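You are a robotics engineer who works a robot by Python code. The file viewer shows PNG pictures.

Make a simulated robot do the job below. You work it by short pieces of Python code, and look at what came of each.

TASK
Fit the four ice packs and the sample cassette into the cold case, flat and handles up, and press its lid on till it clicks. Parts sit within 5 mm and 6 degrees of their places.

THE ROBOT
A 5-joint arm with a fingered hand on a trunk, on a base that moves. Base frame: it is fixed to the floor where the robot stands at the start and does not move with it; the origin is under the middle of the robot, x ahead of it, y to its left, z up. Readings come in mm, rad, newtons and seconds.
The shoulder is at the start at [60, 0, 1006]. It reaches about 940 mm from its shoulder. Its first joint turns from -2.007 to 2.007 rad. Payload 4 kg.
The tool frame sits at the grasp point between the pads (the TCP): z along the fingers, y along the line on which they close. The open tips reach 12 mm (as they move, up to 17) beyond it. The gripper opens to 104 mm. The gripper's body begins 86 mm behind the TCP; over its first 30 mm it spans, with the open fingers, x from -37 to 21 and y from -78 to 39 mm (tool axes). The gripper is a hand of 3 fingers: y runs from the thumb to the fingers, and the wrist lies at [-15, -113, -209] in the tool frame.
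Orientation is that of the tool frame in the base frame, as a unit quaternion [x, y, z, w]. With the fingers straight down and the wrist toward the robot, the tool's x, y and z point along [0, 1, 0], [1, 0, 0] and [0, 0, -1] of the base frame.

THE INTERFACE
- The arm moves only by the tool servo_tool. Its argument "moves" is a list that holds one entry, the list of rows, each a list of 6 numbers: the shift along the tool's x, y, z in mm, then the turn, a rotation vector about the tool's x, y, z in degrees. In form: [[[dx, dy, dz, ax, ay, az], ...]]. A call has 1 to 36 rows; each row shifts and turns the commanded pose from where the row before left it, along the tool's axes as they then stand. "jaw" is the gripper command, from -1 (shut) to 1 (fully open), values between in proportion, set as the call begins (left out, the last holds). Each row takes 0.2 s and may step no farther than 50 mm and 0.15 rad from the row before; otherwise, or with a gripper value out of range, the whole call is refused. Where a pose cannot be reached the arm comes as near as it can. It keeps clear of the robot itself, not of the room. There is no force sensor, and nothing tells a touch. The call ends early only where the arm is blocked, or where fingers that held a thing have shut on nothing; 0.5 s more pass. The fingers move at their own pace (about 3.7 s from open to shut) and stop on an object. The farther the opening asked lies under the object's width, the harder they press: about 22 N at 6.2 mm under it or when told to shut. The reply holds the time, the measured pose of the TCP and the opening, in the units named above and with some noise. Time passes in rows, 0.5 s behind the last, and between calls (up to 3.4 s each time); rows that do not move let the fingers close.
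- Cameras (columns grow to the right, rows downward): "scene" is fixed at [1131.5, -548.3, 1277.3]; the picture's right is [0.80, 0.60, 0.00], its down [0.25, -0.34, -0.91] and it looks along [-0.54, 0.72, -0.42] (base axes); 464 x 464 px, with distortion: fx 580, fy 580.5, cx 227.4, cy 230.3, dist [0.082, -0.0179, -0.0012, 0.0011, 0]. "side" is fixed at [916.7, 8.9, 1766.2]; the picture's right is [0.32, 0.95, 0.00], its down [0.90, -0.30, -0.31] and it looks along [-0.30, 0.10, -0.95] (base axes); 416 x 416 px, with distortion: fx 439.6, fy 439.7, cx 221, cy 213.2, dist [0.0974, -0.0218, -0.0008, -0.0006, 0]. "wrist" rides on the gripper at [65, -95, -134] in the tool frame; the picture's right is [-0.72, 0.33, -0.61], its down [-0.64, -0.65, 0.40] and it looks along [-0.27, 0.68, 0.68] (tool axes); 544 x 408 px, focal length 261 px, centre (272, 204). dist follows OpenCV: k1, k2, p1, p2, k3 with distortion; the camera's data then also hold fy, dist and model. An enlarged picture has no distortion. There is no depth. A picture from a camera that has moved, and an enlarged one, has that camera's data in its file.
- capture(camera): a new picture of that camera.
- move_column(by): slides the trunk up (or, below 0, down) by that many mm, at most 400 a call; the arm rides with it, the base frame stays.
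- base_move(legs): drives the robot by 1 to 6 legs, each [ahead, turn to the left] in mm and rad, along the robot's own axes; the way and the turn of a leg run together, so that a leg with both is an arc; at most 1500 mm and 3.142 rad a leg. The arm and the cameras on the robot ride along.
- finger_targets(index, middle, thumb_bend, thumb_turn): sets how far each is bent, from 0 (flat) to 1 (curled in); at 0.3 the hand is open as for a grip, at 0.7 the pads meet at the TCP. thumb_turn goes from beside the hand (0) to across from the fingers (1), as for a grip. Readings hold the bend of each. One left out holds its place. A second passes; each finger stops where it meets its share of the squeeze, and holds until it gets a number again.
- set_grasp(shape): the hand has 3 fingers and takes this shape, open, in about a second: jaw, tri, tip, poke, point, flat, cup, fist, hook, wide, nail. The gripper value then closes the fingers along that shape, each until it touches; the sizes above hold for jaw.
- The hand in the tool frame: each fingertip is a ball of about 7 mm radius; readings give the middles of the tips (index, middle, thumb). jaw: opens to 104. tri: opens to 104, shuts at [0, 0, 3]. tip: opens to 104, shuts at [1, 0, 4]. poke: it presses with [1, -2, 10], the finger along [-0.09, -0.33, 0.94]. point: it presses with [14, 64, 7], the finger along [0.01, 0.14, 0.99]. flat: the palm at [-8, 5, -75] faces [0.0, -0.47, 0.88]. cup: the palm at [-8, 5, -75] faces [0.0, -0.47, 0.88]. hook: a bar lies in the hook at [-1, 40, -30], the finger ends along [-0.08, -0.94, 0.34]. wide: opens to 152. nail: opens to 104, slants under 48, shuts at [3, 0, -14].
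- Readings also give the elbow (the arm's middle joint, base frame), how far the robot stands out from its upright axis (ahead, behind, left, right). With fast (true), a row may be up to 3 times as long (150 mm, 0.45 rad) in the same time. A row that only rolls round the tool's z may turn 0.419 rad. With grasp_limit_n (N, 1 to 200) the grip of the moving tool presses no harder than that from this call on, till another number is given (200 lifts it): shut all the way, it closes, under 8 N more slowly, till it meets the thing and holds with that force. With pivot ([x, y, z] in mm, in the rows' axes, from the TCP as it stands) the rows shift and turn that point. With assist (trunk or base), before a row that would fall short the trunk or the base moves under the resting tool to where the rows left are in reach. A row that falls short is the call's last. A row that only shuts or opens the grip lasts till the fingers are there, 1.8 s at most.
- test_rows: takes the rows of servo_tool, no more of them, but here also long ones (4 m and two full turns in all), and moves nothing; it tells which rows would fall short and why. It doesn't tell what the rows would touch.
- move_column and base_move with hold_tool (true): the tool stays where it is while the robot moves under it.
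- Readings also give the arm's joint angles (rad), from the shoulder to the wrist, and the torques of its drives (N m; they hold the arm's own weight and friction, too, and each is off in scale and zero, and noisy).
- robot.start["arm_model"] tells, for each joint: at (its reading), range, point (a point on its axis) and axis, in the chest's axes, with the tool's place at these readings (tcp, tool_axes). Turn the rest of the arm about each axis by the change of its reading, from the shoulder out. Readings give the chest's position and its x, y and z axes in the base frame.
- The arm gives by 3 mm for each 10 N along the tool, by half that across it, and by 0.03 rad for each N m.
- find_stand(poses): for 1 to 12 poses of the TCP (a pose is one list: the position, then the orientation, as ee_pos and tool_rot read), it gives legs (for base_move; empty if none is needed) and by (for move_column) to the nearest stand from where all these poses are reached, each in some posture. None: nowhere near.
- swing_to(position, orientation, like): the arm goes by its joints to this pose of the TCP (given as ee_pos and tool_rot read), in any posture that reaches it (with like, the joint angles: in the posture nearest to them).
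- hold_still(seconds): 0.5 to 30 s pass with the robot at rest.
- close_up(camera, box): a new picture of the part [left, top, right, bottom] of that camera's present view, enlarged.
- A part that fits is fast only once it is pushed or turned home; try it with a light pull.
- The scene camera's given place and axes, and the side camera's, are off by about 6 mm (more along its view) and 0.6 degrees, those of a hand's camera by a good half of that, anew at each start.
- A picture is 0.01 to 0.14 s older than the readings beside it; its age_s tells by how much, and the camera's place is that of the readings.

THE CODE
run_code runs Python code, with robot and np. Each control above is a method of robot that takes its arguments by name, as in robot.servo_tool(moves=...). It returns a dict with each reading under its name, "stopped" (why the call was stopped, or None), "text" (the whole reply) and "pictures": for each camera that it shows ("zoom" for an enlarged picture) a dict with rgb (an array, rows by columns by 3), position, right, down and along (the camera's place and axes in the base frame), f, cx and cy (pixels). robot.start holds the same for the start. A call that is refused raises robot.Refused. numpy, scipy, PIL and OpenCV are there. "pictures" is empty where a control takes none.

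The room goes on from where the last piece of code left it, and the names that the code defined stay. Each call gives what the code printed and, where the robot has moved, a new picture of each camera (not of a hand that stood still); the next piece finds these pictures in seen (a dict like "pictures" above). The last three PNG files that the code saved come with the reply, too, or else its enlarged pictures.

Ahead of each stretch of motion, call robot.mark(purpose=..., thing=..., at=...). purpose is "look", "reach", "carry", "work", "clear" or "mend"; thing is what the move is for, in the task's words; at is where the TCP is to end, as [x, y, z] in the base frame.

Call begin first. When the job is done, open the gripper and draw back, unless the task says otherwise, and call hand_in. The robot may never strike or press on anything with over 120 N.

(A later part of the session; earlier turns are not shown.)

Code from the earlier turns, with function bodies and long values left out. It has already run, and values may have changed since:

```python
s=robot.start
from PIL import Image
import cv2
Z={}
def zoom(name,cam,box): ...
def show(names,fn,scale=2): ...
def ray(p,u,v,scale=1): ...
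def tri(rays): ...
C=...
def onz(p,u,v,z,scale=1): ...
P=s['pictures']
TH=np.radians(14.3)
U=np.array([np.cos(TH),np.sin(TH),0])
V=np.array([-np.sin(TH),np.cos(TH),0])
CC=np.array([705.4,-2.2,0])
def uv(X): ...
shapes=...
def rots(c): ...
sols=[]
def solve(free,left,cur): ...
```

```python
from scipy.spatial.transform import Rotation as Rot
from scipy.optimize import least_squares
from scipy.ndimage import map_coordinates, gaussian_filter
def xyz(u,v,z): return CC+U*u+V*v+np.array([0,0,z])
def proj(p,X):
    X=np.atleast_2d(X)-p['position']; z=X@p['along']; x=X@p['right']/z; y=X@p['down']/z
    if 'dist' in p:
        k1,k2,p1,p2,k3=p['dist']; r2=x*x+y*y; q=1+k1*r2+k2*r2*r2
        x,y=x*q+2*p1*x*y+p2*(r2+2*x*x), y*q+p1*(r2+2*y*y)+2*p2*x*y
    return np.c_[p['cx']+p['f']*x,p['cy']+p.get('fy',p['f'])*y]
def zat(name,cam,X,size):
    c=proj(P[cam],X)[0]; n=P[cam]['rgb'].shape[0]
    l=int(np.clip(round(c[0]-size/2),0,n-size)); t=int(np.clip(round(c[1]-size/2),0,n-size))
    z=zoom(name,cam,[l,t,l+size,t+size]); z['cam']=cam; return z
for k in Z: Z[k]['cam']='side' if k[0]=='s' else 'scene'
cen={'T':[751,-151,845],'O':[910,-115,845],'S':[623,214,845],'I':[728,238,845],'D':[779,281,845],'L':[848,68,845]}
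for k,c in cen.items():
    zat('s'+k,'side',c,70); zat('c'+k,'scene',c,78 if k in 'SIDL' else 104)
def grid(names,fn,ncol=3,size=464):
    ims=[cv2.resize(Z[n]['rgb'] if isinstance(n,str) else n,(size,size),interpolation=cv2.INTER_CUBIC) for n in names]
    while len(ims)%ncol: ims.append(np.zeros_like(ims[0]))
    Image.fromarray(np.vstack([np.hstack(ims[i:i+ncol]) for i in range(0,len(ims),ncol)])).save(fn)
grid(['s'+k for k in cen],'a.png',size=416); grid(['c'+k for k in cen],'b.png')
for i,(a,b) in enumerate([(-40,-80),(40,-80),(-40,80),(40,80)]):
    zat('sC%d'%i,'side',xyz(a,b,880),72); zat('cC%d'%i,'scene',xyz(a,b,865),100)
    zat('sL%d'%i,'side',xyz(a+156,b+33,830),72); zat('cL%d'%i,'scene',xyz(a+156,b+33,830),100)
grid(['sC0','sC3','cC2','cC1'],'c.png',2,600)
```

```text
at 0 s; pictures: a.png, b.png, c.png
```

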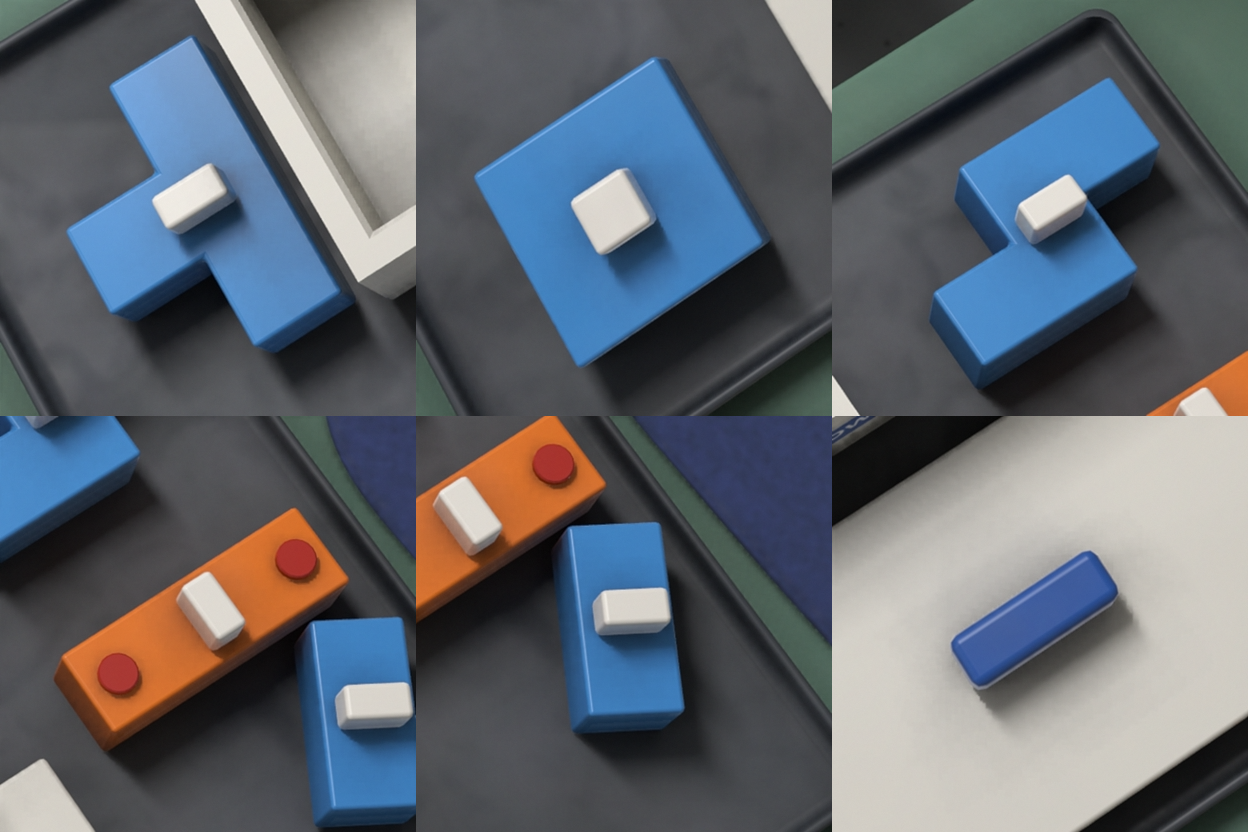

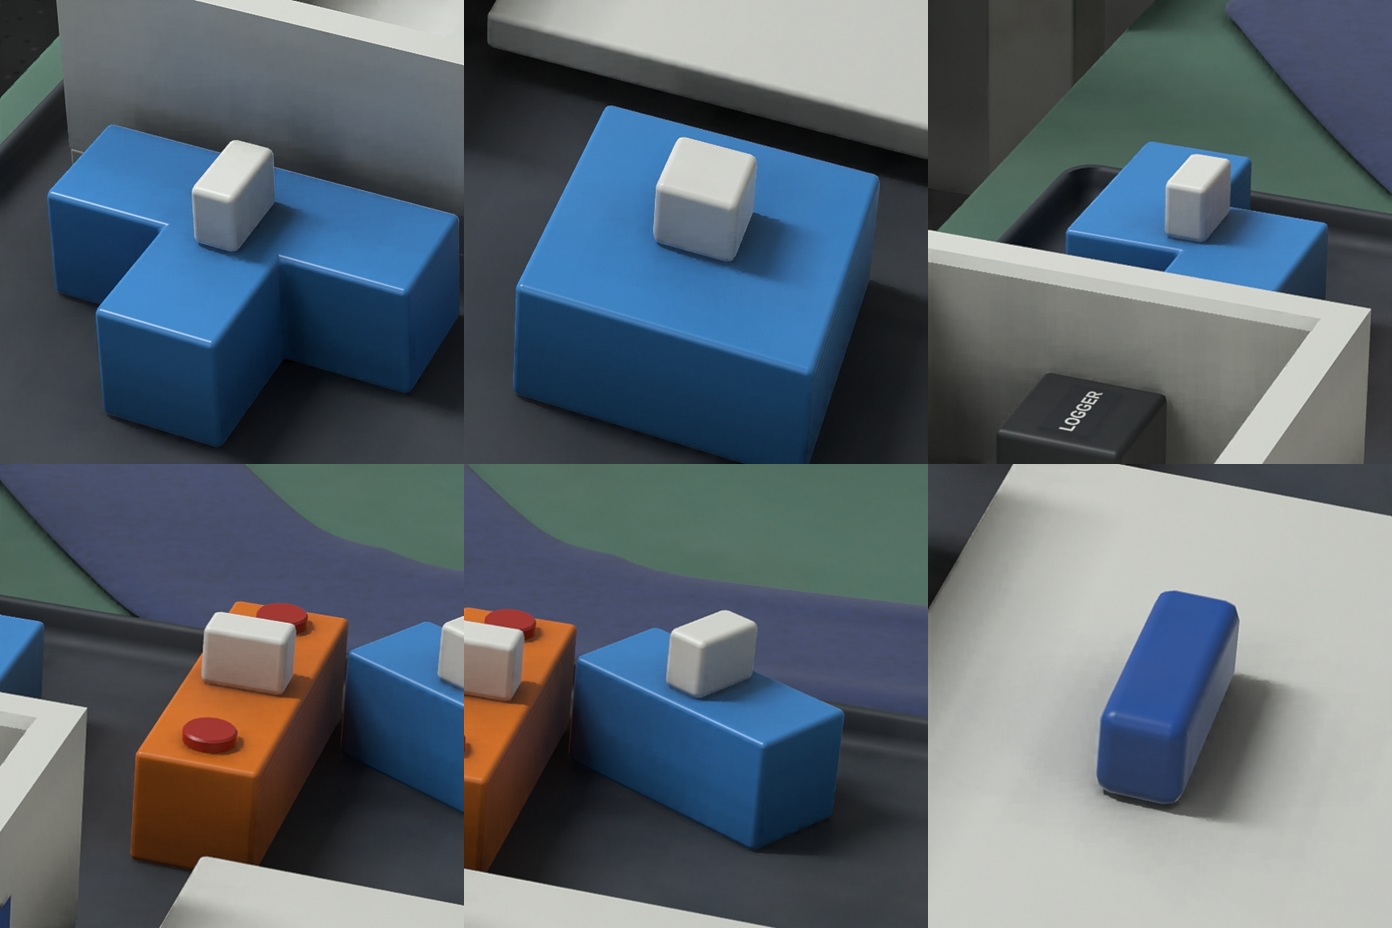

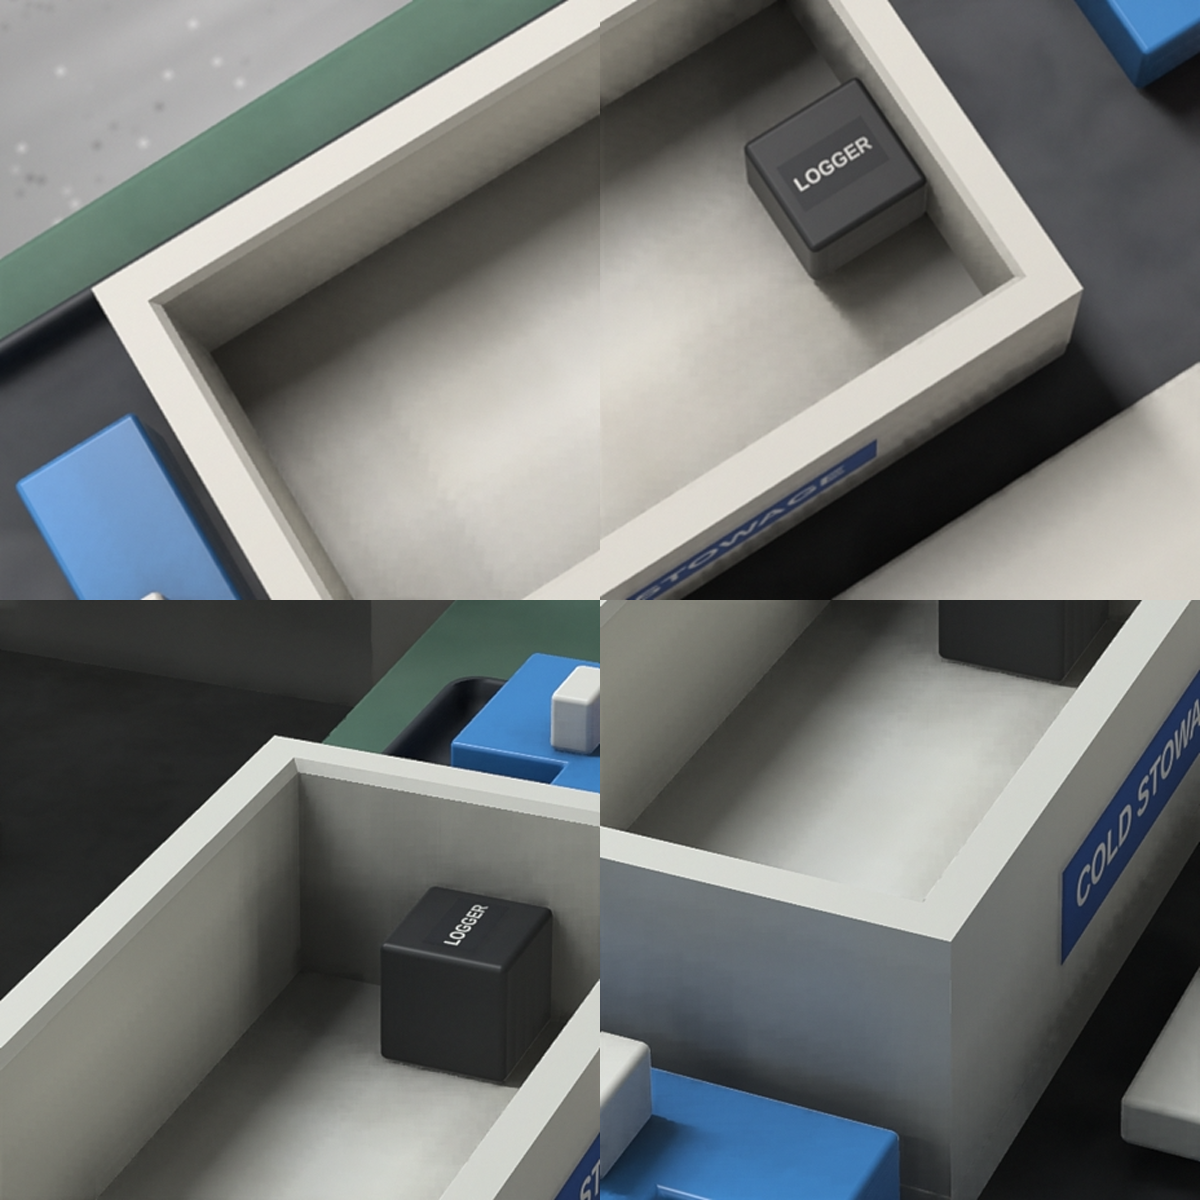

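```python
Q={'side':np.zeros(6),'scene':np.zeros(6),'wrist':np.zeros(6),
 'case':np.array([705.4,-2.2,888.5,14.3,0,0]),'cdim':np.array([66.,119.6,55.7,109.5,74.,27.5]),
 'pdim':np.array([36.,1.5,34.]),'hdim':np.array([13.,7.,10.,19.]),'ldim':np.array([66.,119.6,10.,28.,9.,20.]),
 'T':np.array([750.3,-151.,848.5,14.3,0,0]),'O':np.array([910.1,-115.6,848.5,14.3,0,0]),'S':np.array([623.6,214.3,848.5,14.3,0,0]),
 'I':np.array([728.2,238.4,848.5,14.3,0,0]),'D':np.array([779.1,280.7,848.5,-15.7,0,0]),'L':np.array([848.3,68.,834,14.3,0,0]),'Th':np.array([0.])}
def poseR(q): return Rot.from_rotvec(np.radians([q[4],q[5],0])).as_matrix()@Rot.from_euler('z',q[3],degrees=True).as_matrix()
def cam(p,Q):
    d=Q[p['cam']]; R=np.c_[p['right'],p['down'],p['along']]; o=np.array(p['position'],float)
    if 'fix' in p and p['fix'] in Q: d=d+Q[p['fix']]
    q=dict(p); R2=R@Rot.from_rotvec(np.radians(d[3:])).as_matrix()
    q['position']=o+R@d[:3]; q['right'],q['down'],q['along']=R2.T; return q
def prism(poly,z0,z1,r,tag,bottom=True,inner=False,vert=True):
    E=[];n=len(poly);poly=np.array(poly,float);ez=np.array([0,0,1.])
    N=[]
    for i in range(n):
        d=poly[(i+1)%n]-poly[i];d/=np.linalg.norm(d);N.append(np.array([d[1],-d[0],0])*(-1 if inner else 1))
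    for i in range(n):
        a,b=poly[i],poly[(i+1)%n]
        E.append((np.r_[a,z1],np.r_[b,z1],ez,N[i],r,tag))
        if bottom: E.append((np.r_[a,z0],np.r_[b,z0],-ez,N[i],r,tag+'b'))
        if vert and np.cross(N[i-1],N[i])[2]>0: E.append((np.r_[a,z0],np.r_[a,z1],N[i-1],N[i],r,tag))
    return E
def rect(a,b,x=0,y=0): return [(x-a,y-b),(x+a,y-b),(x+a,y+b),(x-a,y+b)]
def outline(k,Q):
    c,g,h=Q['pdim']; a=c/2-g; b=c-g; e=1.5*c-g
    if k=='O': return rect(b,b),[(0,0,b,b)]
    if k=='I': return rect(a,e),[(0,0,a,e)]
    if k=='D': return rect(b,a),[(0,0,b,a)]
    if k=='T':
        y=c/4; return [(-e,y-a),(-a,y-a),(-a,y-e),(a,y-e),(a,y-a),(e,y-a),(e,y+a),(-e,y+a)],[(0,y,e,a),(0,y-c/2,a,b)]
    if k=='S': return [(-b,-a),(g,-a),(g,-e),(b,-e),(b,a),(-g,a),(-g,e),(-b,e)],[(-c/2,c/2,a,b),(c/2,-c/2,a,b),(0,0,b,a)]
def model(k,Q):
    if k=='case':
        a,b,ai,bi,H,dl=Q['cdim']; c,g,h=Q['pdim']
        E=prism(rect(a,b),-H,0,0,'c',False)+prism(rect(ai,bi),-H,0,0,'ci',False,True,False)+prism(rect(c/2-g,c/2-g,0,2.5*c),-dl-h,-dl,1.5,'g',False)
        B=[(sx*(a+ai)/2,0,(a-ai)/2,b,-H,0) for sx in(-1,1)]+[(0,sx*(b+bi)/2,a,(b-bi)/2,-H,0) for sx in(-1,1)]+[(0,2.5*c,c/2-g,c/2-g,-H,-dl)]
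    elif k=='L':
        a,b,t,hl,hw,hh=Q['ldim']
        E=prism(rect(a,b),-t,0,1.5,'l')+prism(rect(hw,hl),0,hh,3,'lh',False); B=[(0,0,a,b,-t,0),(0,0,hw,hl,0,hh)]
    else:
        po,bx=outline(k,Q); h=Q['pdim'][2]; hl,hw,ho,hh=Q['hdim']
        hx,hy={'T':(hw,hl),'S':(hw,hl),'I':(hl,hw),'D':(hw,hl),'O':(ho,ho)}[k]; y=Q['Th'][0] if k=='T' else 0
        E=prism(po,-h,0,1.3,'p')+prism(rect(hx,hy,0,y),0,hh,2,'h',False); B=[b+(-h,0) for b in bx]+[(0,y,hx,hy,0,hh)]
    return E,B
def occluded(X,o,Q,objs):
    occ=np.zeros(len(X),bool)
    for k in objs:
        R=poseR(Q[k]);t=Q[k][:3]; A=(X-t)@R; O=(o-t)@R; D=O-A; D/=np.linalg.norm(D,axis=1)[:,None]; D[np.abs(D)<1e-9]=1e-9
        for x,y,a,b,z0,z1 in model(k,Q)[1]:
            lo=np.array([x-a,y-b,z0])+.02;hi=np.array([x+a,y+b,z1])-.02
            t1=(lo-A)/D;t2=(hi-A)/D;tn=np.minimum(t1,t2).max(1);tf=np.maximum(t1,t2).min(1)
            occ|=(tf>tn)&(tf>0.5)
    return occ
ALL=['case','T','O','S','I','D','L']
def wedges(k,Q):
    E=model(k,Q)[0];R=poseR(Q[k]);t=Q[k][:3]
    A,B,N1,N2=[np.array([e[i] for e in E])@R.T for i in range(4)]
    return A+t,B+t,N1,N2,np.array([e[4] for e in E]),[e[5] for e in E]
def vedges(W,o):
    A,B,N1,N2,r,tag=W; d=o-(A+B)/2; d/=np.linalg.norm(d,axis=1)[:,None]
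    s1=(N1*d).sum(1);s2=(N2*d).sum(1); sil=s1*s2<0; cre=(s1>0)&(s2>0)
    n=np.cross(B-A,d);n/=np.linalg.norm(n,axis=1)[:,None];n*=np.sign((n*(N1+N2)).sum(1))[:,None]
    off=r[:,None]*(np.where(sil[:,None],n,(N1+N2)/2**.5)-N1-N2)
    return A+off,B+off,sil,cre,n
def colour_ok(k,c):
    if k=='I': return (c[:,0]>1.4*c[:,2]+5)
    return c[:,2]>1.25*c[:,0]+8
def measure(p,Q,keys,rng,objs=None,tags=None):
    q=cam(p,Q);o=q['position']
    if 'g' not in p: p['g']=gaussian_filter(p['rgb'].astype(np.float32),(.7,.7,0))
    im=p['g'];Hh,Ww=im.shape[:2];out=[]
    for k in keys:
        W=wedges(k,Q);A,B,sil,cre,n3=vedges(W,o); idx=[];pts=[];ws=[]
        for i in range(len(A)):
            tg=W[5][i]
            if tags and tg not in tags: continue
            if not(sil[i] or (cre[i] and tg=='c')): continue
            if min((A[i]-o)@q['along'],(B[i]-o)@q['along'])<15: continue
            a,b=proj(q,np.array([A[i],B[i]]));L=np.linalg.norm(b-a);L3=np.linalg.norm(B[i]-A[i]);m=(W[4][i]+1)/L3
            if L<6: continue
            ts=np.linspace(m,1-m,int(np.clip(L/6,2,150)));X=W[0][i]+ts[:,None]*(W[1][i]-W[0][i])
            X2=A[i]+ts[:,None]*(B[i]-A[i]);x=proj(q,X2)
            ok=(x[:,0]>rng+4)&(x[:,1]>rng+4)&(x[:,0]<Ww-rng-4)&(x[:,1]<Hh-rng-4)
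            if not ok.any(): continue
            ok&=~occluded(X,o,Q,objs or ALL)
            x=x[ok]
            if not len(x): continue
            tt=(b-a)/L;nn=np.array([-tt[1],tt[0]])
            if (proj(q,A[i]+n3[i])[0]-a)@nn<0: nn=-nn
            ss=np.arange(-rng-1,rng+1.01,.5)
            S=x[:,None,None,:]+ss[None,:,None,None]*nn+np.array([-2,0,2.])[None,None,:,None]*tt-.5
            v=np.stack([map_coordinates(im[...,c],[S[...,1],S[...,0]],order=1,mode='nearest').mean(2) for c in range(3)],-1)
            dv=v[:,2:]-v[:,:-2]
            if tg in('p','pb','h','lh'):
                ch=dv[...,2]-dv[...,0]
                if k=='I': ch=-ch
                g=-ch if tg!='h' else -dv[...,0 if k!='I' else 2]
            else: g=np.linalg.norm(dv,axis=2)
            j=g.argmax(1);good=(j>0)&(j<g.shape[1]-1);j=np.clip(j,1,g.shape[1]-2);ar=np.arange(len(j))
            g0,g1,g2=g[ar,j-1],g[ar,j],g[ar,j+1];good&=g1>6
            sp=ss[1:-1][j]+.5*np.clip(.5*(g0-g2)/(g0-2*g1+g2-1e-9),-1,1)
            y=x+sp[:,None]*nn
            yi=y-2.5*nn-.5;ci=np.stack([map_coordinates(im[...,c],[yi[:,1],yi[:,0]],order=1,mode='nearest') for c in range(3)],-1)
            if tg in('p','pb','lh'): good&=colour_ok(k,ci)
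            y=y[good];idx+=[i]*len(y);pts+=list(y);ws+=[{'pb':.4,'lb':.3,'h':.7,'lh':.5,'g':.5}.get(tg,1.)]*len(y)
        if idx: out.append((p,k,np.array(idx),np.array(pts),np.array(ws)))
    return out
def eres(M,Q):
    Ws={};Cs={};r=[]
    for p,k,idx,pts,ws in M:
        if k not in Ws: Ws[k]=wedges(k,Q)
        if id(p) not in Cs: Cs[id(p)]=cam(p,Q)
        q=Cs[id(p)];A,B,*_=vedges(Ws[k],q['position']);a=proj(q,A)[idx];b=proj(q,B)[idx];t=b-a;t/=np.linalg.norm(t,axis=1)[:,None]
        r.append(ws*((pts-a)[:,0]*t[:,1]-(pts-a)[:,1]*t[:,0]))
    return np.concatenate(r) if r else np.zeros(0)
def fit(Q,pics,keys,free,rngs=(8,4,2.5),extra=None,objs=None,tags=None,verbose=True):
    Q={k:v.copy() for k,v in Q.items()}
    fl=[(k,i) for k,ii in free.items() for i in ii]
    def put(x):
        for (k,i),v in zip(fl,x): Q[k][i]=v
    for rng in rngs:
        M=sum([measure(p,Q,keys,rng,objs,tags) for p in pics],[]); sc=max(.5,rng/5)
        def f(x):
            put(x);r=eres(M,Q);r=np.sign(r)*sc*np.sqrt(np.log1p((r/sc)**2))
            return np.r_[r,extra(Q)] if extra else r
        so=least_squares(f,[Q[k][i] for k,i in fl],max_nfev=25);put(so.x)
    r=eres(M,Q)
    if verbose: print('n',len(r),'median px %.2f'%np.median(np.abs(r)))
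    return Q,M
def overlay(p,Q,keys=None,M=None,size=700,objs=None):
    q=cam(p,Q);sc=size/p['rgb'].shape[1];im=cv2.resize(p['rgb'],None,fx=sc,fy=sc,interpolation=cv2.INTER_CUBIC).copy()
    for k in keys or ALL:
        W=wedges(k,Q);A,B,sil,cre,_=vedges(W,q['position'])
        for i in np.where(sil|cre)[0]:
            ts=np.linspace(0,1,int(np.linalg.norm(B[i]-A[i])/1.2)+2)[:,None];X=A[i]+ts*(B[i]-A[i])
            ok=~occluded(W[0][i]+ts*(W[1][i]-W[0][i]),q['position'],Q,objs or ALL)&((X-q['position'])@q['along']>15)
            if ok.any():
              for x,y in proj(q,X[ok])*sc:
                if 0<=x<im.shape[1] and 0<=y<im.shape[0]: im[int(y),int(x)]=(255,0,0) if k!='I' else (0,255,0)
    return im
Rt=Rot.from_quat(s['tool_rot']).as_matrix()
am=s['arm_model']; tcp0=np.array(am['tcp'])+np.array([0,0,1006.]); Rt0=np.array(am['tool_axes']).T
tips0=tcp0+np.array([[6,59,3],[-11,59,4],[0,-60,2]])@Rt0.T
print(proj(Z['s_hand'],tips0)*2,proj(Z['c_hand'],tips0)*2,proj(P['wrist'],tips0)*2)
def prior(Q):
    r=[Q[c]/np.array([4,4,7,.4,.4,.4]) for c in('side','scene')]
    r.append(np.array([Q[k][2]-Q['T'][2] for k in 'OSID'])*30)
    return np.concatenate(r)
# coarse: point bundle first
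def f0(x):
    Q['side']=x[:6];Q['scene']=x[6:12];r=[];zs=[]
    for k,(a,b) in C.items():
        ra=ray(cam(Z[a[0]],Q),a[1],a[2],2);rb=ray(cam(Z[b[0]],Q),b[1],b[2],2);n=np.cross(ra[1],rb[1]);r.append((ra[0]-rb[0])@n/np.linalg.norm(n)/.5)
        if len(k)==2: zs.append(tri([ra,rb])[0][2])
    return np.r_[r,(np.array(zs)-np.mean(zs))/.5,prior(Q)]
so=least_squares(f0,np.zeros(12));f0(so.x);print(so.x)
pics0=[Z[n] for n in Z if '_' not in n]
free={'side':range(6),'scene':range(6),'case':range(4),'cdim':[0,1,2,3,5],'pdim':range(3),'hdim':range(4),'ldim':range(6),'Th':[0],**{k:range(4) for k in 'TOSIDL'}}
import time;t0=time.time()
Q1,M=fit(Q,pics0,ALL,{k:range(4) for k in ALL},rngs=(12,6),extra=prior)
Q1,M=fit(Q1,pics0,ALL,free,rngs=(6,3,2.5),extra=prior)
print(time.time()-t0)
np.set_printoptions(precision=2)
for k,v in Q1.items(): print(k,v)
grid([overlay(Z[n],Q1) for n in('sT','cT','sC3','cC2')],'a.png',2,700)
grid([overlay(Z[n],Q1) for n in('sI','cI','sS','cL')],'b.png',2,700)
```

```text
[[626.9 521.1]
 [585.7 571.7]
 [218.  290.4]] [[677.7 691.7]
 [670.2 713.2]
 [186.1 689.1]] [[565.7 393.4]
 [592.8 420.7]
 [445.9 700.9]]
[-0.2  0.4  1.1 -0.2  0.1  0.   0.  -0.6  0.4 -0.2 -0.1  0.1]
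n 5849 median px 0.57
n 5874 median px 0.09
35.35862684249878
side [ 0.23  0.74  1.61 -0.14  0.04  0.03]
scene [-0.32 -0.81 -0.54 -0.25 -0.15  0.15]
wrist [0. 0. 0. 0. 0. 0.]
case [705.65  -3.56 885.41  14.25   0.     0.  ]
cdim [ 66.29 119.93  55.97 109.91  74.    27.57]
pdim [35.84  0.86 33.15]
hdim [11.95  6.51  9.96 18.09]
ldim [ 66.26 119.75  11.49  29.37   9.75  21.61]
T [ 750.81 -152.75  845.46   14.25    0.      0.  ]
O [ 910.83 -117.13  845.46   14.28    0.      0.  ]
S [625.23 211.76 845.46  14.62   0.     0.  ]
I [728.31 237.99 845.45  14.3    0.     0.  ]
D [779.45 280.34 845.45 -15.74   0.     0.  ]
L [848.83  66.93 831.52  14.28   0.     0.  ]
Th [0.12]
at 0 s; pictures: a.png, b.png
```

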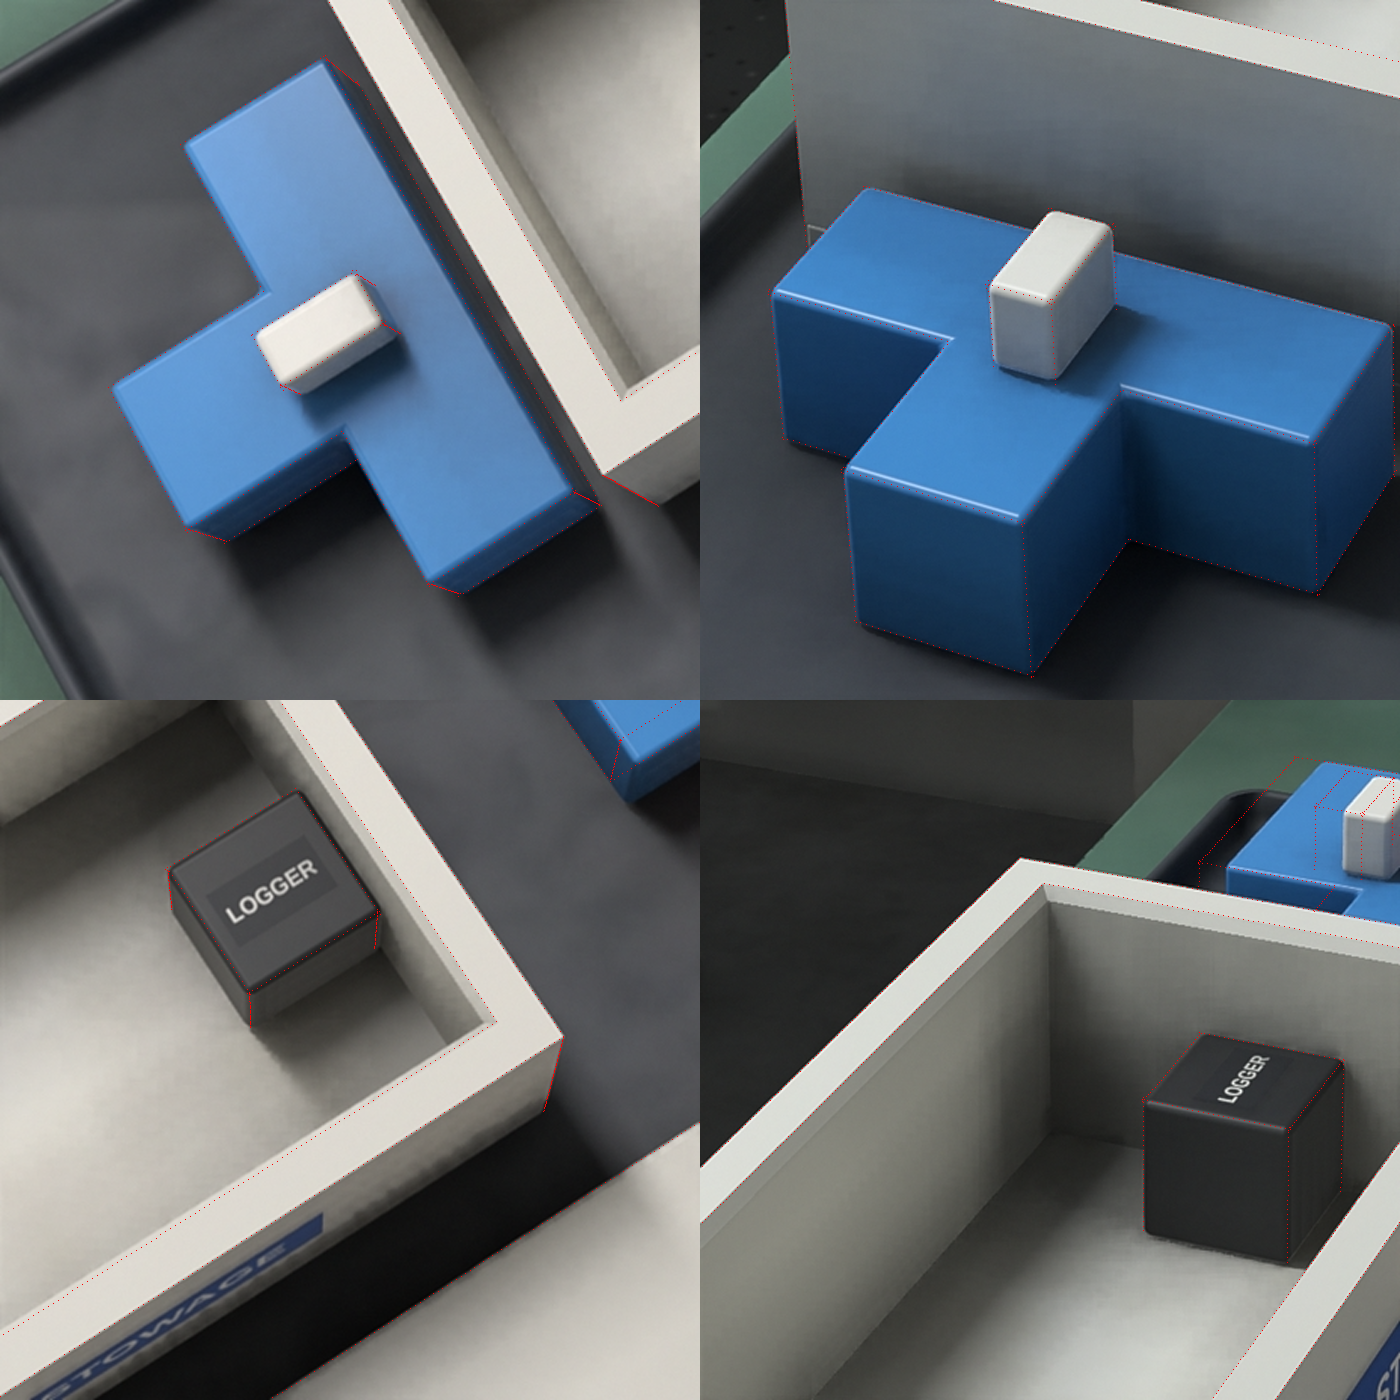

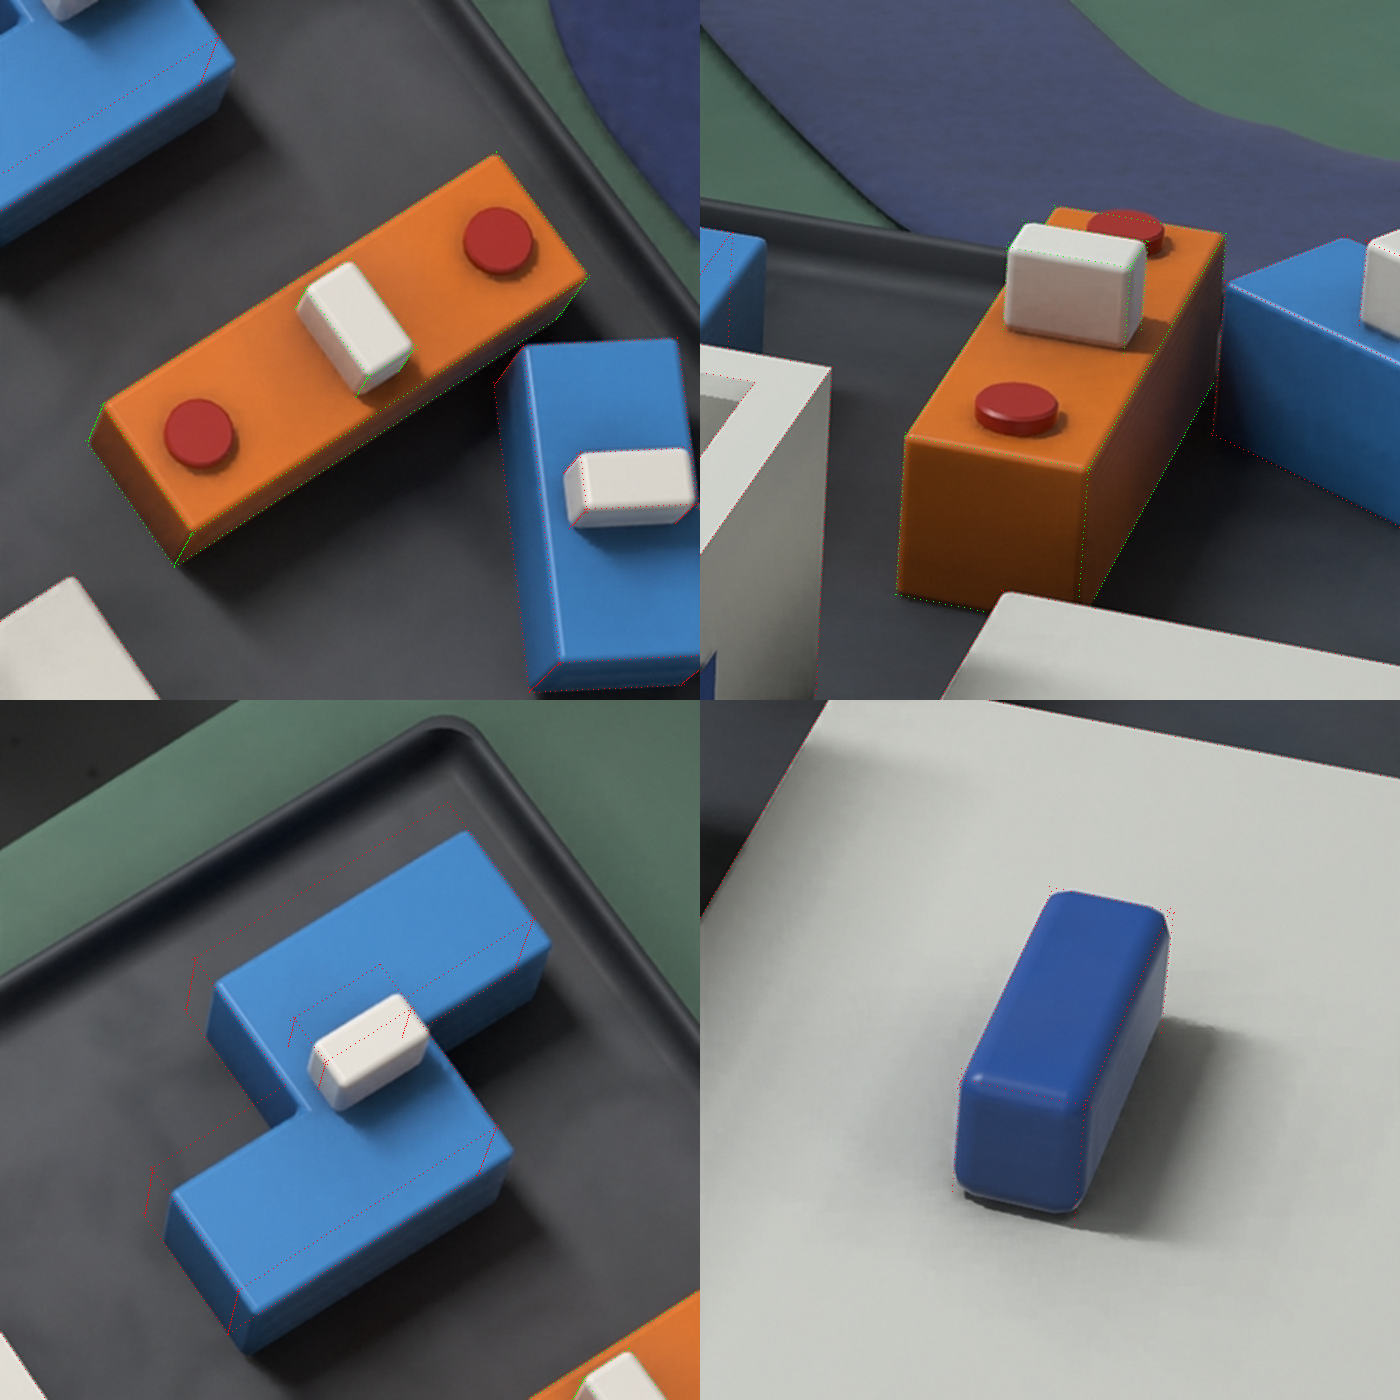

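```python
Q=Q1; Q['S'][:3]+=U*8.3; Q['S'][3]=14.3
PT=[(Z['s_hand'],tips0[1],(585/2,572/2),1.),(Z['s_hand'],tips0[2],(214/2,288/2),1.),(Z['c_hand'],tips0[1],(696/2,683/2),1.),(Z['c_hand'],tips0[2],(213/2,660/2),1.)]
def prior2(Q):
    return np.concatenate([prior(Q)]+[(proj(cam(p,Q),X)[0]-np.array(o))/sg/1.5 for p,X,o,sg in PT])
Q,M=fit(Q,pics0,['S'],{'S':[0,1,3]},rngs=(8,4))
Q,M=fit(Q,pics0,ALL,free,rngs=(3,2.5),extra=prior2)
for k,v in Q.items(): print(k,v)
print(prior2(Q))
TH=np.radians(Q['case'][3]); U=np.array([np.cos(TH),np.sin(TH),0]); V=np.array([-np.sin(TH),np.cos(TH),0]); CC=np.r_[Q['case'][:2],0]
for k in ALL: print(k,uv(Q[k][:3]))
for c in P: P[c]['cam']=c
for z in (200,300,400,500):
    print('shelf',z,uv(onz(cam(P['side'],Q),500,190,z,2.2)),uv(onz(cam(P['scene'],Q),150,574,z,2)),uv(onz(P['wrist'],193,487,z,2)))
print('leg foot',uv(onz(P['wrist'],160,563,0,2)),'table back',uv(onz(P['wrist'],650,208,808,2)))
for z in (50,150,250): print('base',z,onz(P['side'],162,300,z,2.2),onz(P['side'],479,280,z,2.2),onz(P['side'],320,440,z,2.2))
KAX=Rt0.T@np.array(am['axis'][6]); WR=Rt0.T@(np.array(am['point'][5])-np.array(am['tcp'])); print(KAX*100,WR)
```

```text
n 454 median px 0.18
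n 6111 median px 0.09
side [ 0.65 -1.74  2.28 -0.07  0.03 -0.08]
scene [-1.8   2.59  0.05 -0.25 -0.26  0.1 ]
wrist [0. 0. 0. 0. 0. 0.]
case [700.86  -2.08 879.35  14.37   0.     0.  ]
cdim [ 66.77 120.81  56.38 110.71  74.    27.71]
pdim [36.06  0.85 33.42]
hdim [12.04  6.52 10.02 18.21]
ldim [ 66.74 120.63  11.58  29.55   9.81  21.77]
T [ 746.6  -152.22  839.06   14.37    0.      0.  ]
O [ 907.71 -116.03  839.07   14.38    0.      0.  ]
S [626.21 216.59 839.07  14.43   0.     0.  ]
I [723.12 241.4  839.06  14.42   0.     0.  ]
D [774.55 284.14 839.06 -15.63   0.     0.  ]
L [844.9   69.25 825.03  14.4    0.     0.  ]
Th [0.12]
[ 0.16 -0.44  0.33 -0.17  0.06 -0.21 -0.45  0.65  0.01 -0.62 -0.64  0.24  0.12  0.13 -0.25 -0.11 -0.32 -0.14  0.57  0.19  0.03 -0.02 -0.36  0.09]
case [  0.     0.   879.35]
T [   7.04 -156.8   839.06]
O [ 172.09 -161.73  839.07]
S [-18.02 230.35 839.07]
I [ 82.01 230.33 839.06]
D [142.45 258.96 839.06]
L [157.24  33.34 825.03]
shelf 200 [-668.4   557.51  200.  ] [-919.52  809.51  200.  ] [-128.41  542.7   200.  ]
shelf 300 [-612.25  519.25  300.  ] [-807.9   674.88  300.  ] [-154.43  521.38  300.  ]
shelf 400 [-556.1   480.99  400.  ] [-696.28  540.25  400.  ] [-180.45  500.05  400.  ]
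shelf 500 [-499.94  442.73  500.  ] [-584.66  405.61  500.  ] [-206.47  478.73  500.  ]
leg foot [-184.98  488.      0.  ] table back [487.32 505.6  808.  ]
base 50 [-152.2  -301.57   50.  ] [ -1.43 301.04  50.  ] [224.88 -89.36  50.  ]
base 150 [ -89.92 -283.48  150.  ] [ 52.07 284.01 150.  ] [265.19 -83.63 150.  ]
base 250 [ -27.63 -265.39  250.  ] [105.57 266.99 250.  ] [305.5 -77.9 250. ]
[-0.   60.18 79.87] [ -15.07 -113.47 -209.2 ]
at 0 s; pictures: none, as the robot has not moved
```

```python
LOG=[];last=s
def note(r):
    global last
    last=r;LOG.append({k:v for k,v in r.items() if k!='pictures'});return r
def base_uv(r):
    c=uv(r['chest position']);a=np.array(r['chest axes'][0]);return c[:2],np.arctan2(a@V,a@U)
def shoulder(r): return np.array(r['chest position'])+60*np.array(r['chest axes'][0])
def sim(B,h,legs,path=False):
    B=np.array(B,float);pts=[]
    for d,t in legs:
        for i in range(40):
            B=B+d/40*np.array([np.cos(h+t/80),np.sin(h+t/80)]);h+=t/40;pts.append([*B,h])
    return np.array(pts) if path else (B,h)
B0,h0=base_uv(s);turn=-np.pi/2-h0
so=least_squares(lambda x:sim(B0,h0,[[x[0],turn],[x[1],0]])[0]-np.array([-490,-114.3]),[300,40])
legs=[[float(so.x[0]),float(turn)],[float(so.x[1]),0.]];print(legs)
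def tcp_after(legs):
    B,h=base_uv(last);B2,h2=sim(B,h,legs);e=uv(last['ee_pos']);c,s_=np.cos(h2-h),np.sin(h2-h)
    q=B2+np.array([[c,-s_],[s_,c]])@(e[:2]-B);return [float(round(x,1)) for x in xyz(q[0],q[1],e[2])]
robot.mark(purpose='reach',thing='square ice pack',at=tcp_after(legs))
r=note(robot.base_move(legs=legs));print(r['text']);print(base_uv(r),uv(shoulder(r)))
```

```text
[[332.09669964506065, -1.3199159594461436], [46.86335905094023, 0.0]]
t: 4.7
ee_pos: [587.4, -527.1, 1019.2]
tool_rot: [0.906, 0.423, 0.002, -0.001]
opening: 103.9
shape: jaw
bend: [0.3, 0.3, 0.3, 0.97]
fingertips: [[5.7, 58.2, 3.3], [-10.8, 59.3, 3.4], [-0.1, -59.6, 1.3]]
joint angles: [-0.611, -0.307, 0.0, 2.304, 0.0, 0.499, 0.009]
joint torques: [0.04, -3.41, 0.92, -7.44, 0.04, -0.44, 0.1]
elbow: [227.8, -249.8, 1341.8]
trunk travel left (down, up): [-519.0, 471.0]
robot x, y, heading: [260.8, -237.9, -1.3]
stands out: [441.0, 286.0, 326.0, 326.0]
chest position: [264.9, -236.9, 1006.9]
chest axes: [[0.2673, -0.9636, -0.0001], [0.9636, 0.2673, -0.0001], [0.0001, -0.0001, 1.0]]
cut short: leg 1
(array([-480.61, -119.24]), np.float64(-1.5510831382614716)) [-479.42 -179.23 1006.89]
at 5 s; pictures: scene, wrist, side
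```

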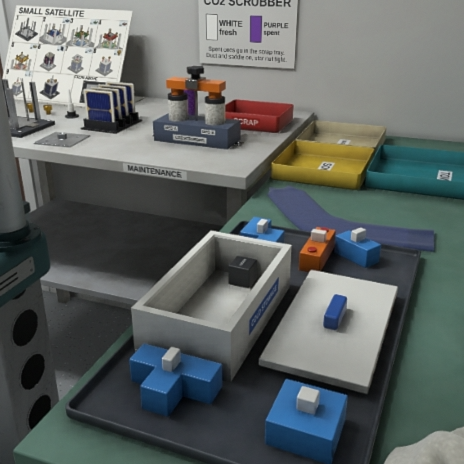

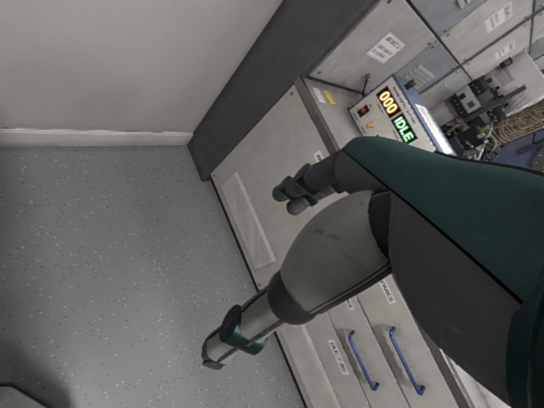

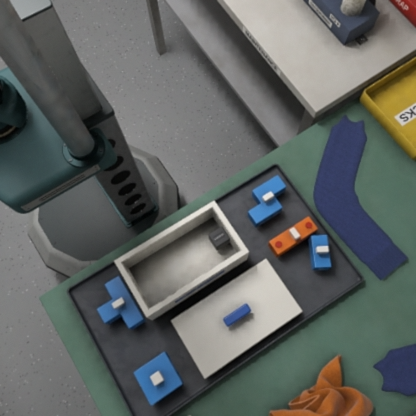

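```python
print(r['stopped'],r.get('cut short'))
W1=seen['wrist'];W1['cam']='wrist';print({k:v for k,v in W1.items() if k!='rgb'})
for a,b in [(0,146),(187,146),(202,181),(211,180),(255,290),(305,405)]:
    print((a,b),uv(onz(W1,a,b,0)))
for a,b in [(0,386),(12,385),(45,405)]: print(uv(onz(W1,a,b,802)))
Image.fromarray(cv2.resize(W1['rgb'],None,fx=2,fy=2,interpolation=cv2.INTER_CUBIC)).save('a.png')
zoom('x1','side',[0,0,300,300]);zoom('x2','scene',[0,0,464,464]);show(['x1'],'b.png');show(['x2'],'c.png')
```

```text
None leg 1
{'position': array([ 555.8, -415.7, 1152.6]), 'right': array([-0.21, -0.76,  0.61]), 'down': array([-0.91, -0.07, -0.41]), 'along': array([ 0.35, -0.64, -0.68]), 'f': 260.7, 'cx': 272.0, 'cy': 204.0, 'age_s': 0.022, 'cam': 'wrist'}
(0, 146) [ 506.92 -391.16    0.  ]
(187, 146) [  507.06 -1126.15     0.  ]
(202, 181) [  284.02 -1133.79     0.  ]
(211, 180) [  284.16 -1191.61     0.  ]
(255, 290) [ -360.65 -1191.32     0.  ]
(305, 405) [ -946.6  -1212.72     0.  ]
[-249.89 -339.03  802.  ]
[-253.31 -345.73  802.  ]
[-281.02 -362.37  802.  ]
at 5 s; pictures: a.png, b.png, c.png
```

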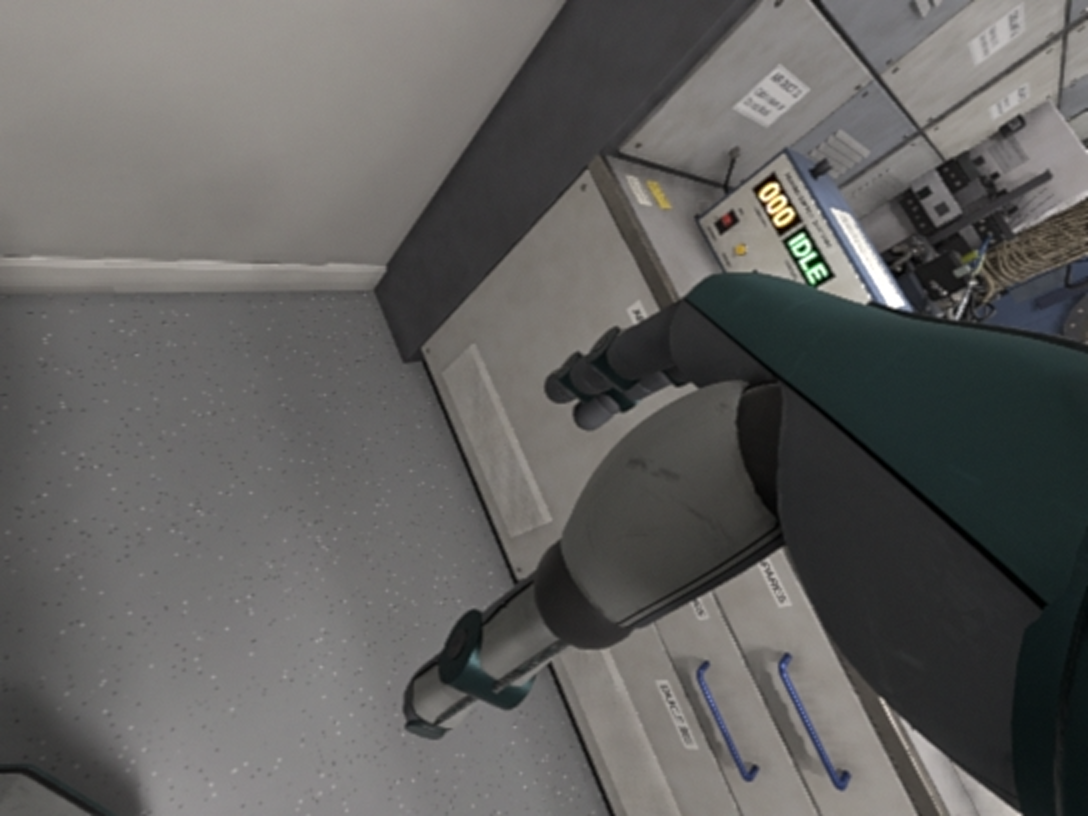

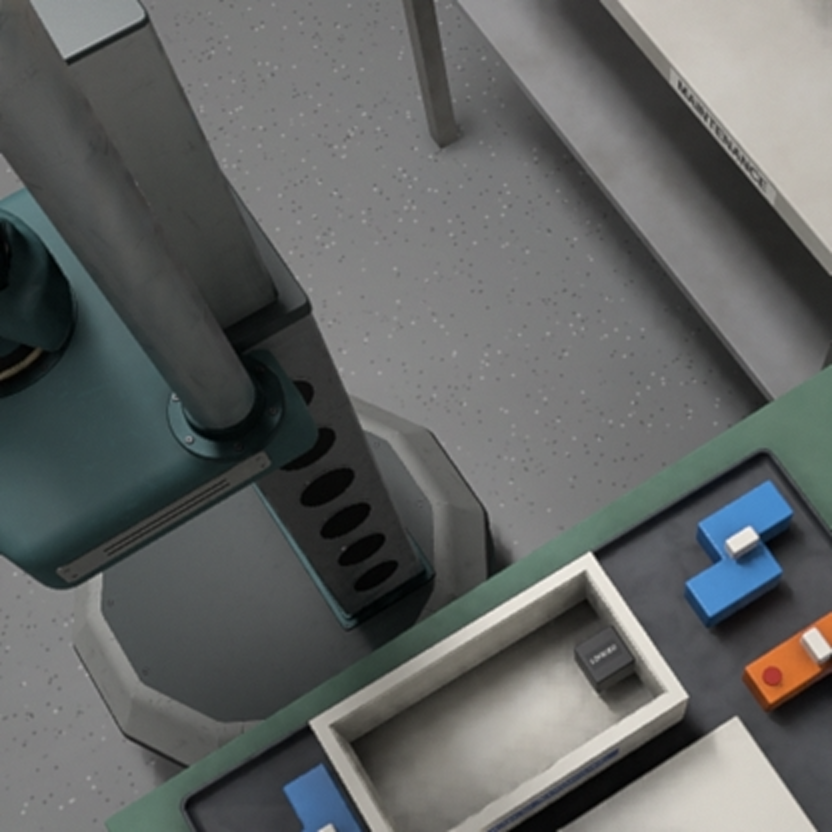

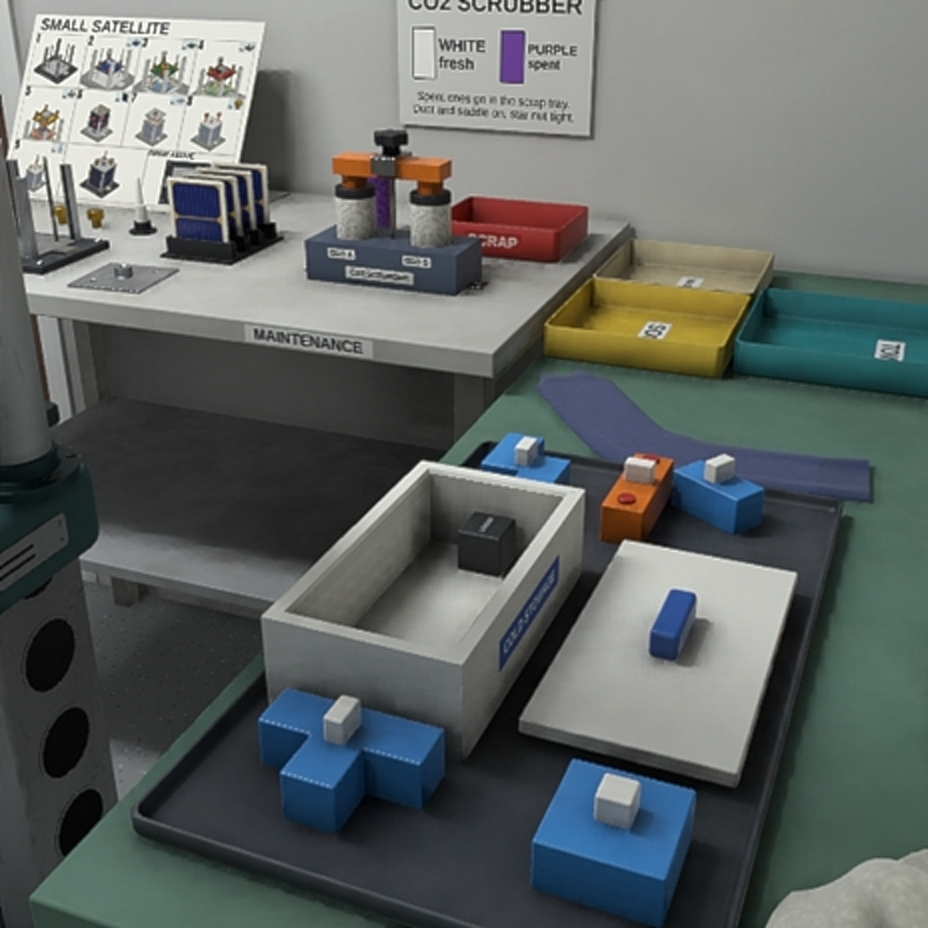

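```python
def unit(v): v=np.array(v,float);return v/np.linalg.norm(v)
Rt0=Rot.from_matrix(np.array(am['tool_axes']).T).as_matrix();KAX=unit(KAX)
def fk(r):
    p=np.array(am['tcp'],float);R=Rt0.copy()
    for j in (6,5,3,1,0):
        G=Rot.from_rotvec(unit(am['axis'][j])*(r['joint angles'][j]-am['at'][j])).as_matrix();o=np.array(am['point'][j])
        p=o+G@(p-o);R=G@R
    A=Rot.from_matrix(np.array(r['chest axes']).T).as_matrix()
    return np.array(r['chest position'])+A@p,A@R
def Rz(a): return Rot.from_euler('z',a).as_matrix()
def rloc(g):
    g=unit(g);f=unit(KAX-(KAX@g)*g);return np.array([f,np.cross(-g,f),-g])
def ori(X,g,sh):
    L=rloc(g);w=L@WR;d=np.array(X[:2])-sh[:2]
    a=np.arctan2(d[1],d[0])-np.arcsin(-w[1]/np.linalg.norm(d));return Rz(a)@L
def gvec(phi=0,psi=0):
    # phi: lean about the pinch line, psi: lean of the pinch line (positive: finger side lower)
    phi,psi=np.radians([phi,psi]);return np.array([np.sin(phi)*np.cos(psi),np.sin(psi),np.cos(phi)*np.cos(psi)])
def gof(R): return -R[2]
def yawof(R): return np.degrees(np.arctan2(R[:,1]@V,R[:,1]@U))
def ang(R): g=gof(R);return np.array([yawof(R),np.degrees(np.arctan2(g[0],g[2])),np.degrees(np.arcsin(g[1]))])
CMD=list(fk(last))
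def plan(way,g=None,step=40,blend=25,gfrac=(0,1),acc=12,endstep=None):
    p0,R0=CMD;sh=shoulder(last);pts=[p0]+[np.array(w,float) for w in way];poly=[pts[0]]
    for i in range(1,len(pts)-1):
        a,b,c=pts[i-1:i+2];la=min(blend,np.linalg.norm(a-b)*.5);lc=min(blend,np.linalg.norm(c-b)*.5);A=b+unit(a-b)*la;Cc=b+unit(c-b)*lc
        poly+=[(1-t)**2*A+2*t*(1-t)*b+t*t*Cc for t in np.linspace(0,1,9)]
    poly=np.array(poly+[pts[-1]]);S=np.r_[0,np.cumsum(np.linalg.norm(np.diff(poly,axis=0),axis=1))];L=S[-1]
    g0=gof(R0);g1=g0 if g is None else unit(g)
    def at(x):
        X=np.array([np.interp(x,S,poly[:,k]) for k in range(3)]);t=np.clip((x/L-gfrac[0])/(gfrac[1]-gfrac[0]),0,1);t=t*t*(3-2*t)
        return X,ori(X,g0+(g1-g0)*t,sh)
    xs=np.linspace(0,L,300);Rs=Rot.from_matrix([at(x)[1] for x in xs]);da=(Rs[:-1].inv()*Rs[1:]).magnitude();xm=(xs[1:]+xs[:-1])/2
    vel=np.minimum(step,np.minimum(np.sqrt(2*acc*xm),np.sqrt(2*(endstep or acc)*(L-xm))))
    T=np.r_[0,np.cumsum(np.maximum(np.diff(xs)/vel,da/.11))];n=max(1,int(np.ceil(T[-1])))
    rows=[];p,R=p0,R0
    for t in np.linspace(0,T[-1],n+1)[1:]:
        X,Rn=at(np.interp(t,T,xs));rows.append([*(R.T@(X-p)),*np.degrees(Rot.from_matrix(R.T@Rn).as_rotvec())]);p,R=X,Rn
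    return [[float(v) for v in x] for x in rows],(p,R)
def jawfor(w): return float(np.clip(w/52-1,-1,1))
def status(r=None):
    r=r or last;p,R=fk(r)
    print('t',r['t'],'stopped',r['stopped'],{k:v for k,v in r.items() if k not in s and k not in('text','pictures')})
    print(' cmd',uv(CMD[0]),ang(CMD[1]),'\n fk ',uv(p),ang(R),'\n ee ',uv(r['ee_pos']),ang(Rot.from_quat(r['tool_rot']).as_matrix()))
    print(' open',r['opening'],r['fingertips'],r['bend'],'\n q',r['joint angles'],'tau',r['joint torques'],'sh',uv(shoulder(r)),'h %.1f'%np.degrees(base_uv(r)[1]))
def go(way,g=None,opening=None,limit=None,**k):
    rows,end=plan(way,g,**k);kw={}
    if opening is not None: kw['jaw']=jawfor(opening)
    if limit: kw['grasp_limit_n']=limit
    r=note(robot.servo_tool(moves=[rows],**kw));CMD[:]=end;status();return r
def mark(p,t,X): robot.mark(purpose=p,thing=t,at=[float(round(x,1)) for x in X])
hO=Q['O'][:3]+V*2.5
way=[hO+[0,0,110],hO+[0,0,48]]
rows,end=plan(way,gvec(0,0),blend=60);print(len(rows),ang(end[1]));print(robot.test_rows(moves=[rows])['text'])
for a in (10,20,28):
    rows,end=plan([shoulder(last)*[1,1,0]+600*(U*np.cos(np.radians(a))+V*np.sin(np.radians(a)))+[0,0,900]],gvec(0,0),step=48);print(a,len(rows),robot.test_rows(moves=[rows])['text'])
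```

```text
18 [ 0.43 -0.   -0.  ]
every row is in reach
fingertips at the last pose, as now bent (base frame): [[962.0, -92.0, 884.0], [967.0, -109.0, 883.0], [850.0, -128.0, 885.0]]
10 16 every row is in reach
fingertips at the last pose, as now bent (base frame): [[878.0, -18.0, 897.0], [886.0, -33.0, 896.0], [773.0, -69.0, 898.0]]
20 18 would fall short: row 2, 3, 17, 18 (row 2: joint 2 at its end (1 is at the shoulder); short by 10.0 mm and 0.017 rad; no clear posture reaches the last pose from here; with assist the robot looks for a place from which the rows are in reach)
fingertips at the last pose, as now bent (base frame): [[822.0, 82.0, 897.0], [832.0, 68.0, 896.0], [727.0, 13.0, 898.0]]
28 19 would fall short: row 2, 3, 4, 19 (row 2: joint 2 at its end (1 is at the shoulder); short by 20.0 mm and 0.052 rad; no clear posture reaches the last pose from here; with assist the robot looks for a place from which the rows are in reach)
fingertips at the last pose, as now bent (base frame): [[764.0, 153.0, 897.0], [776.0, 141.0, 896.0], [679.0, 72.0, 898.0]]
at 5 s; pictures: scene, wrist, side
```

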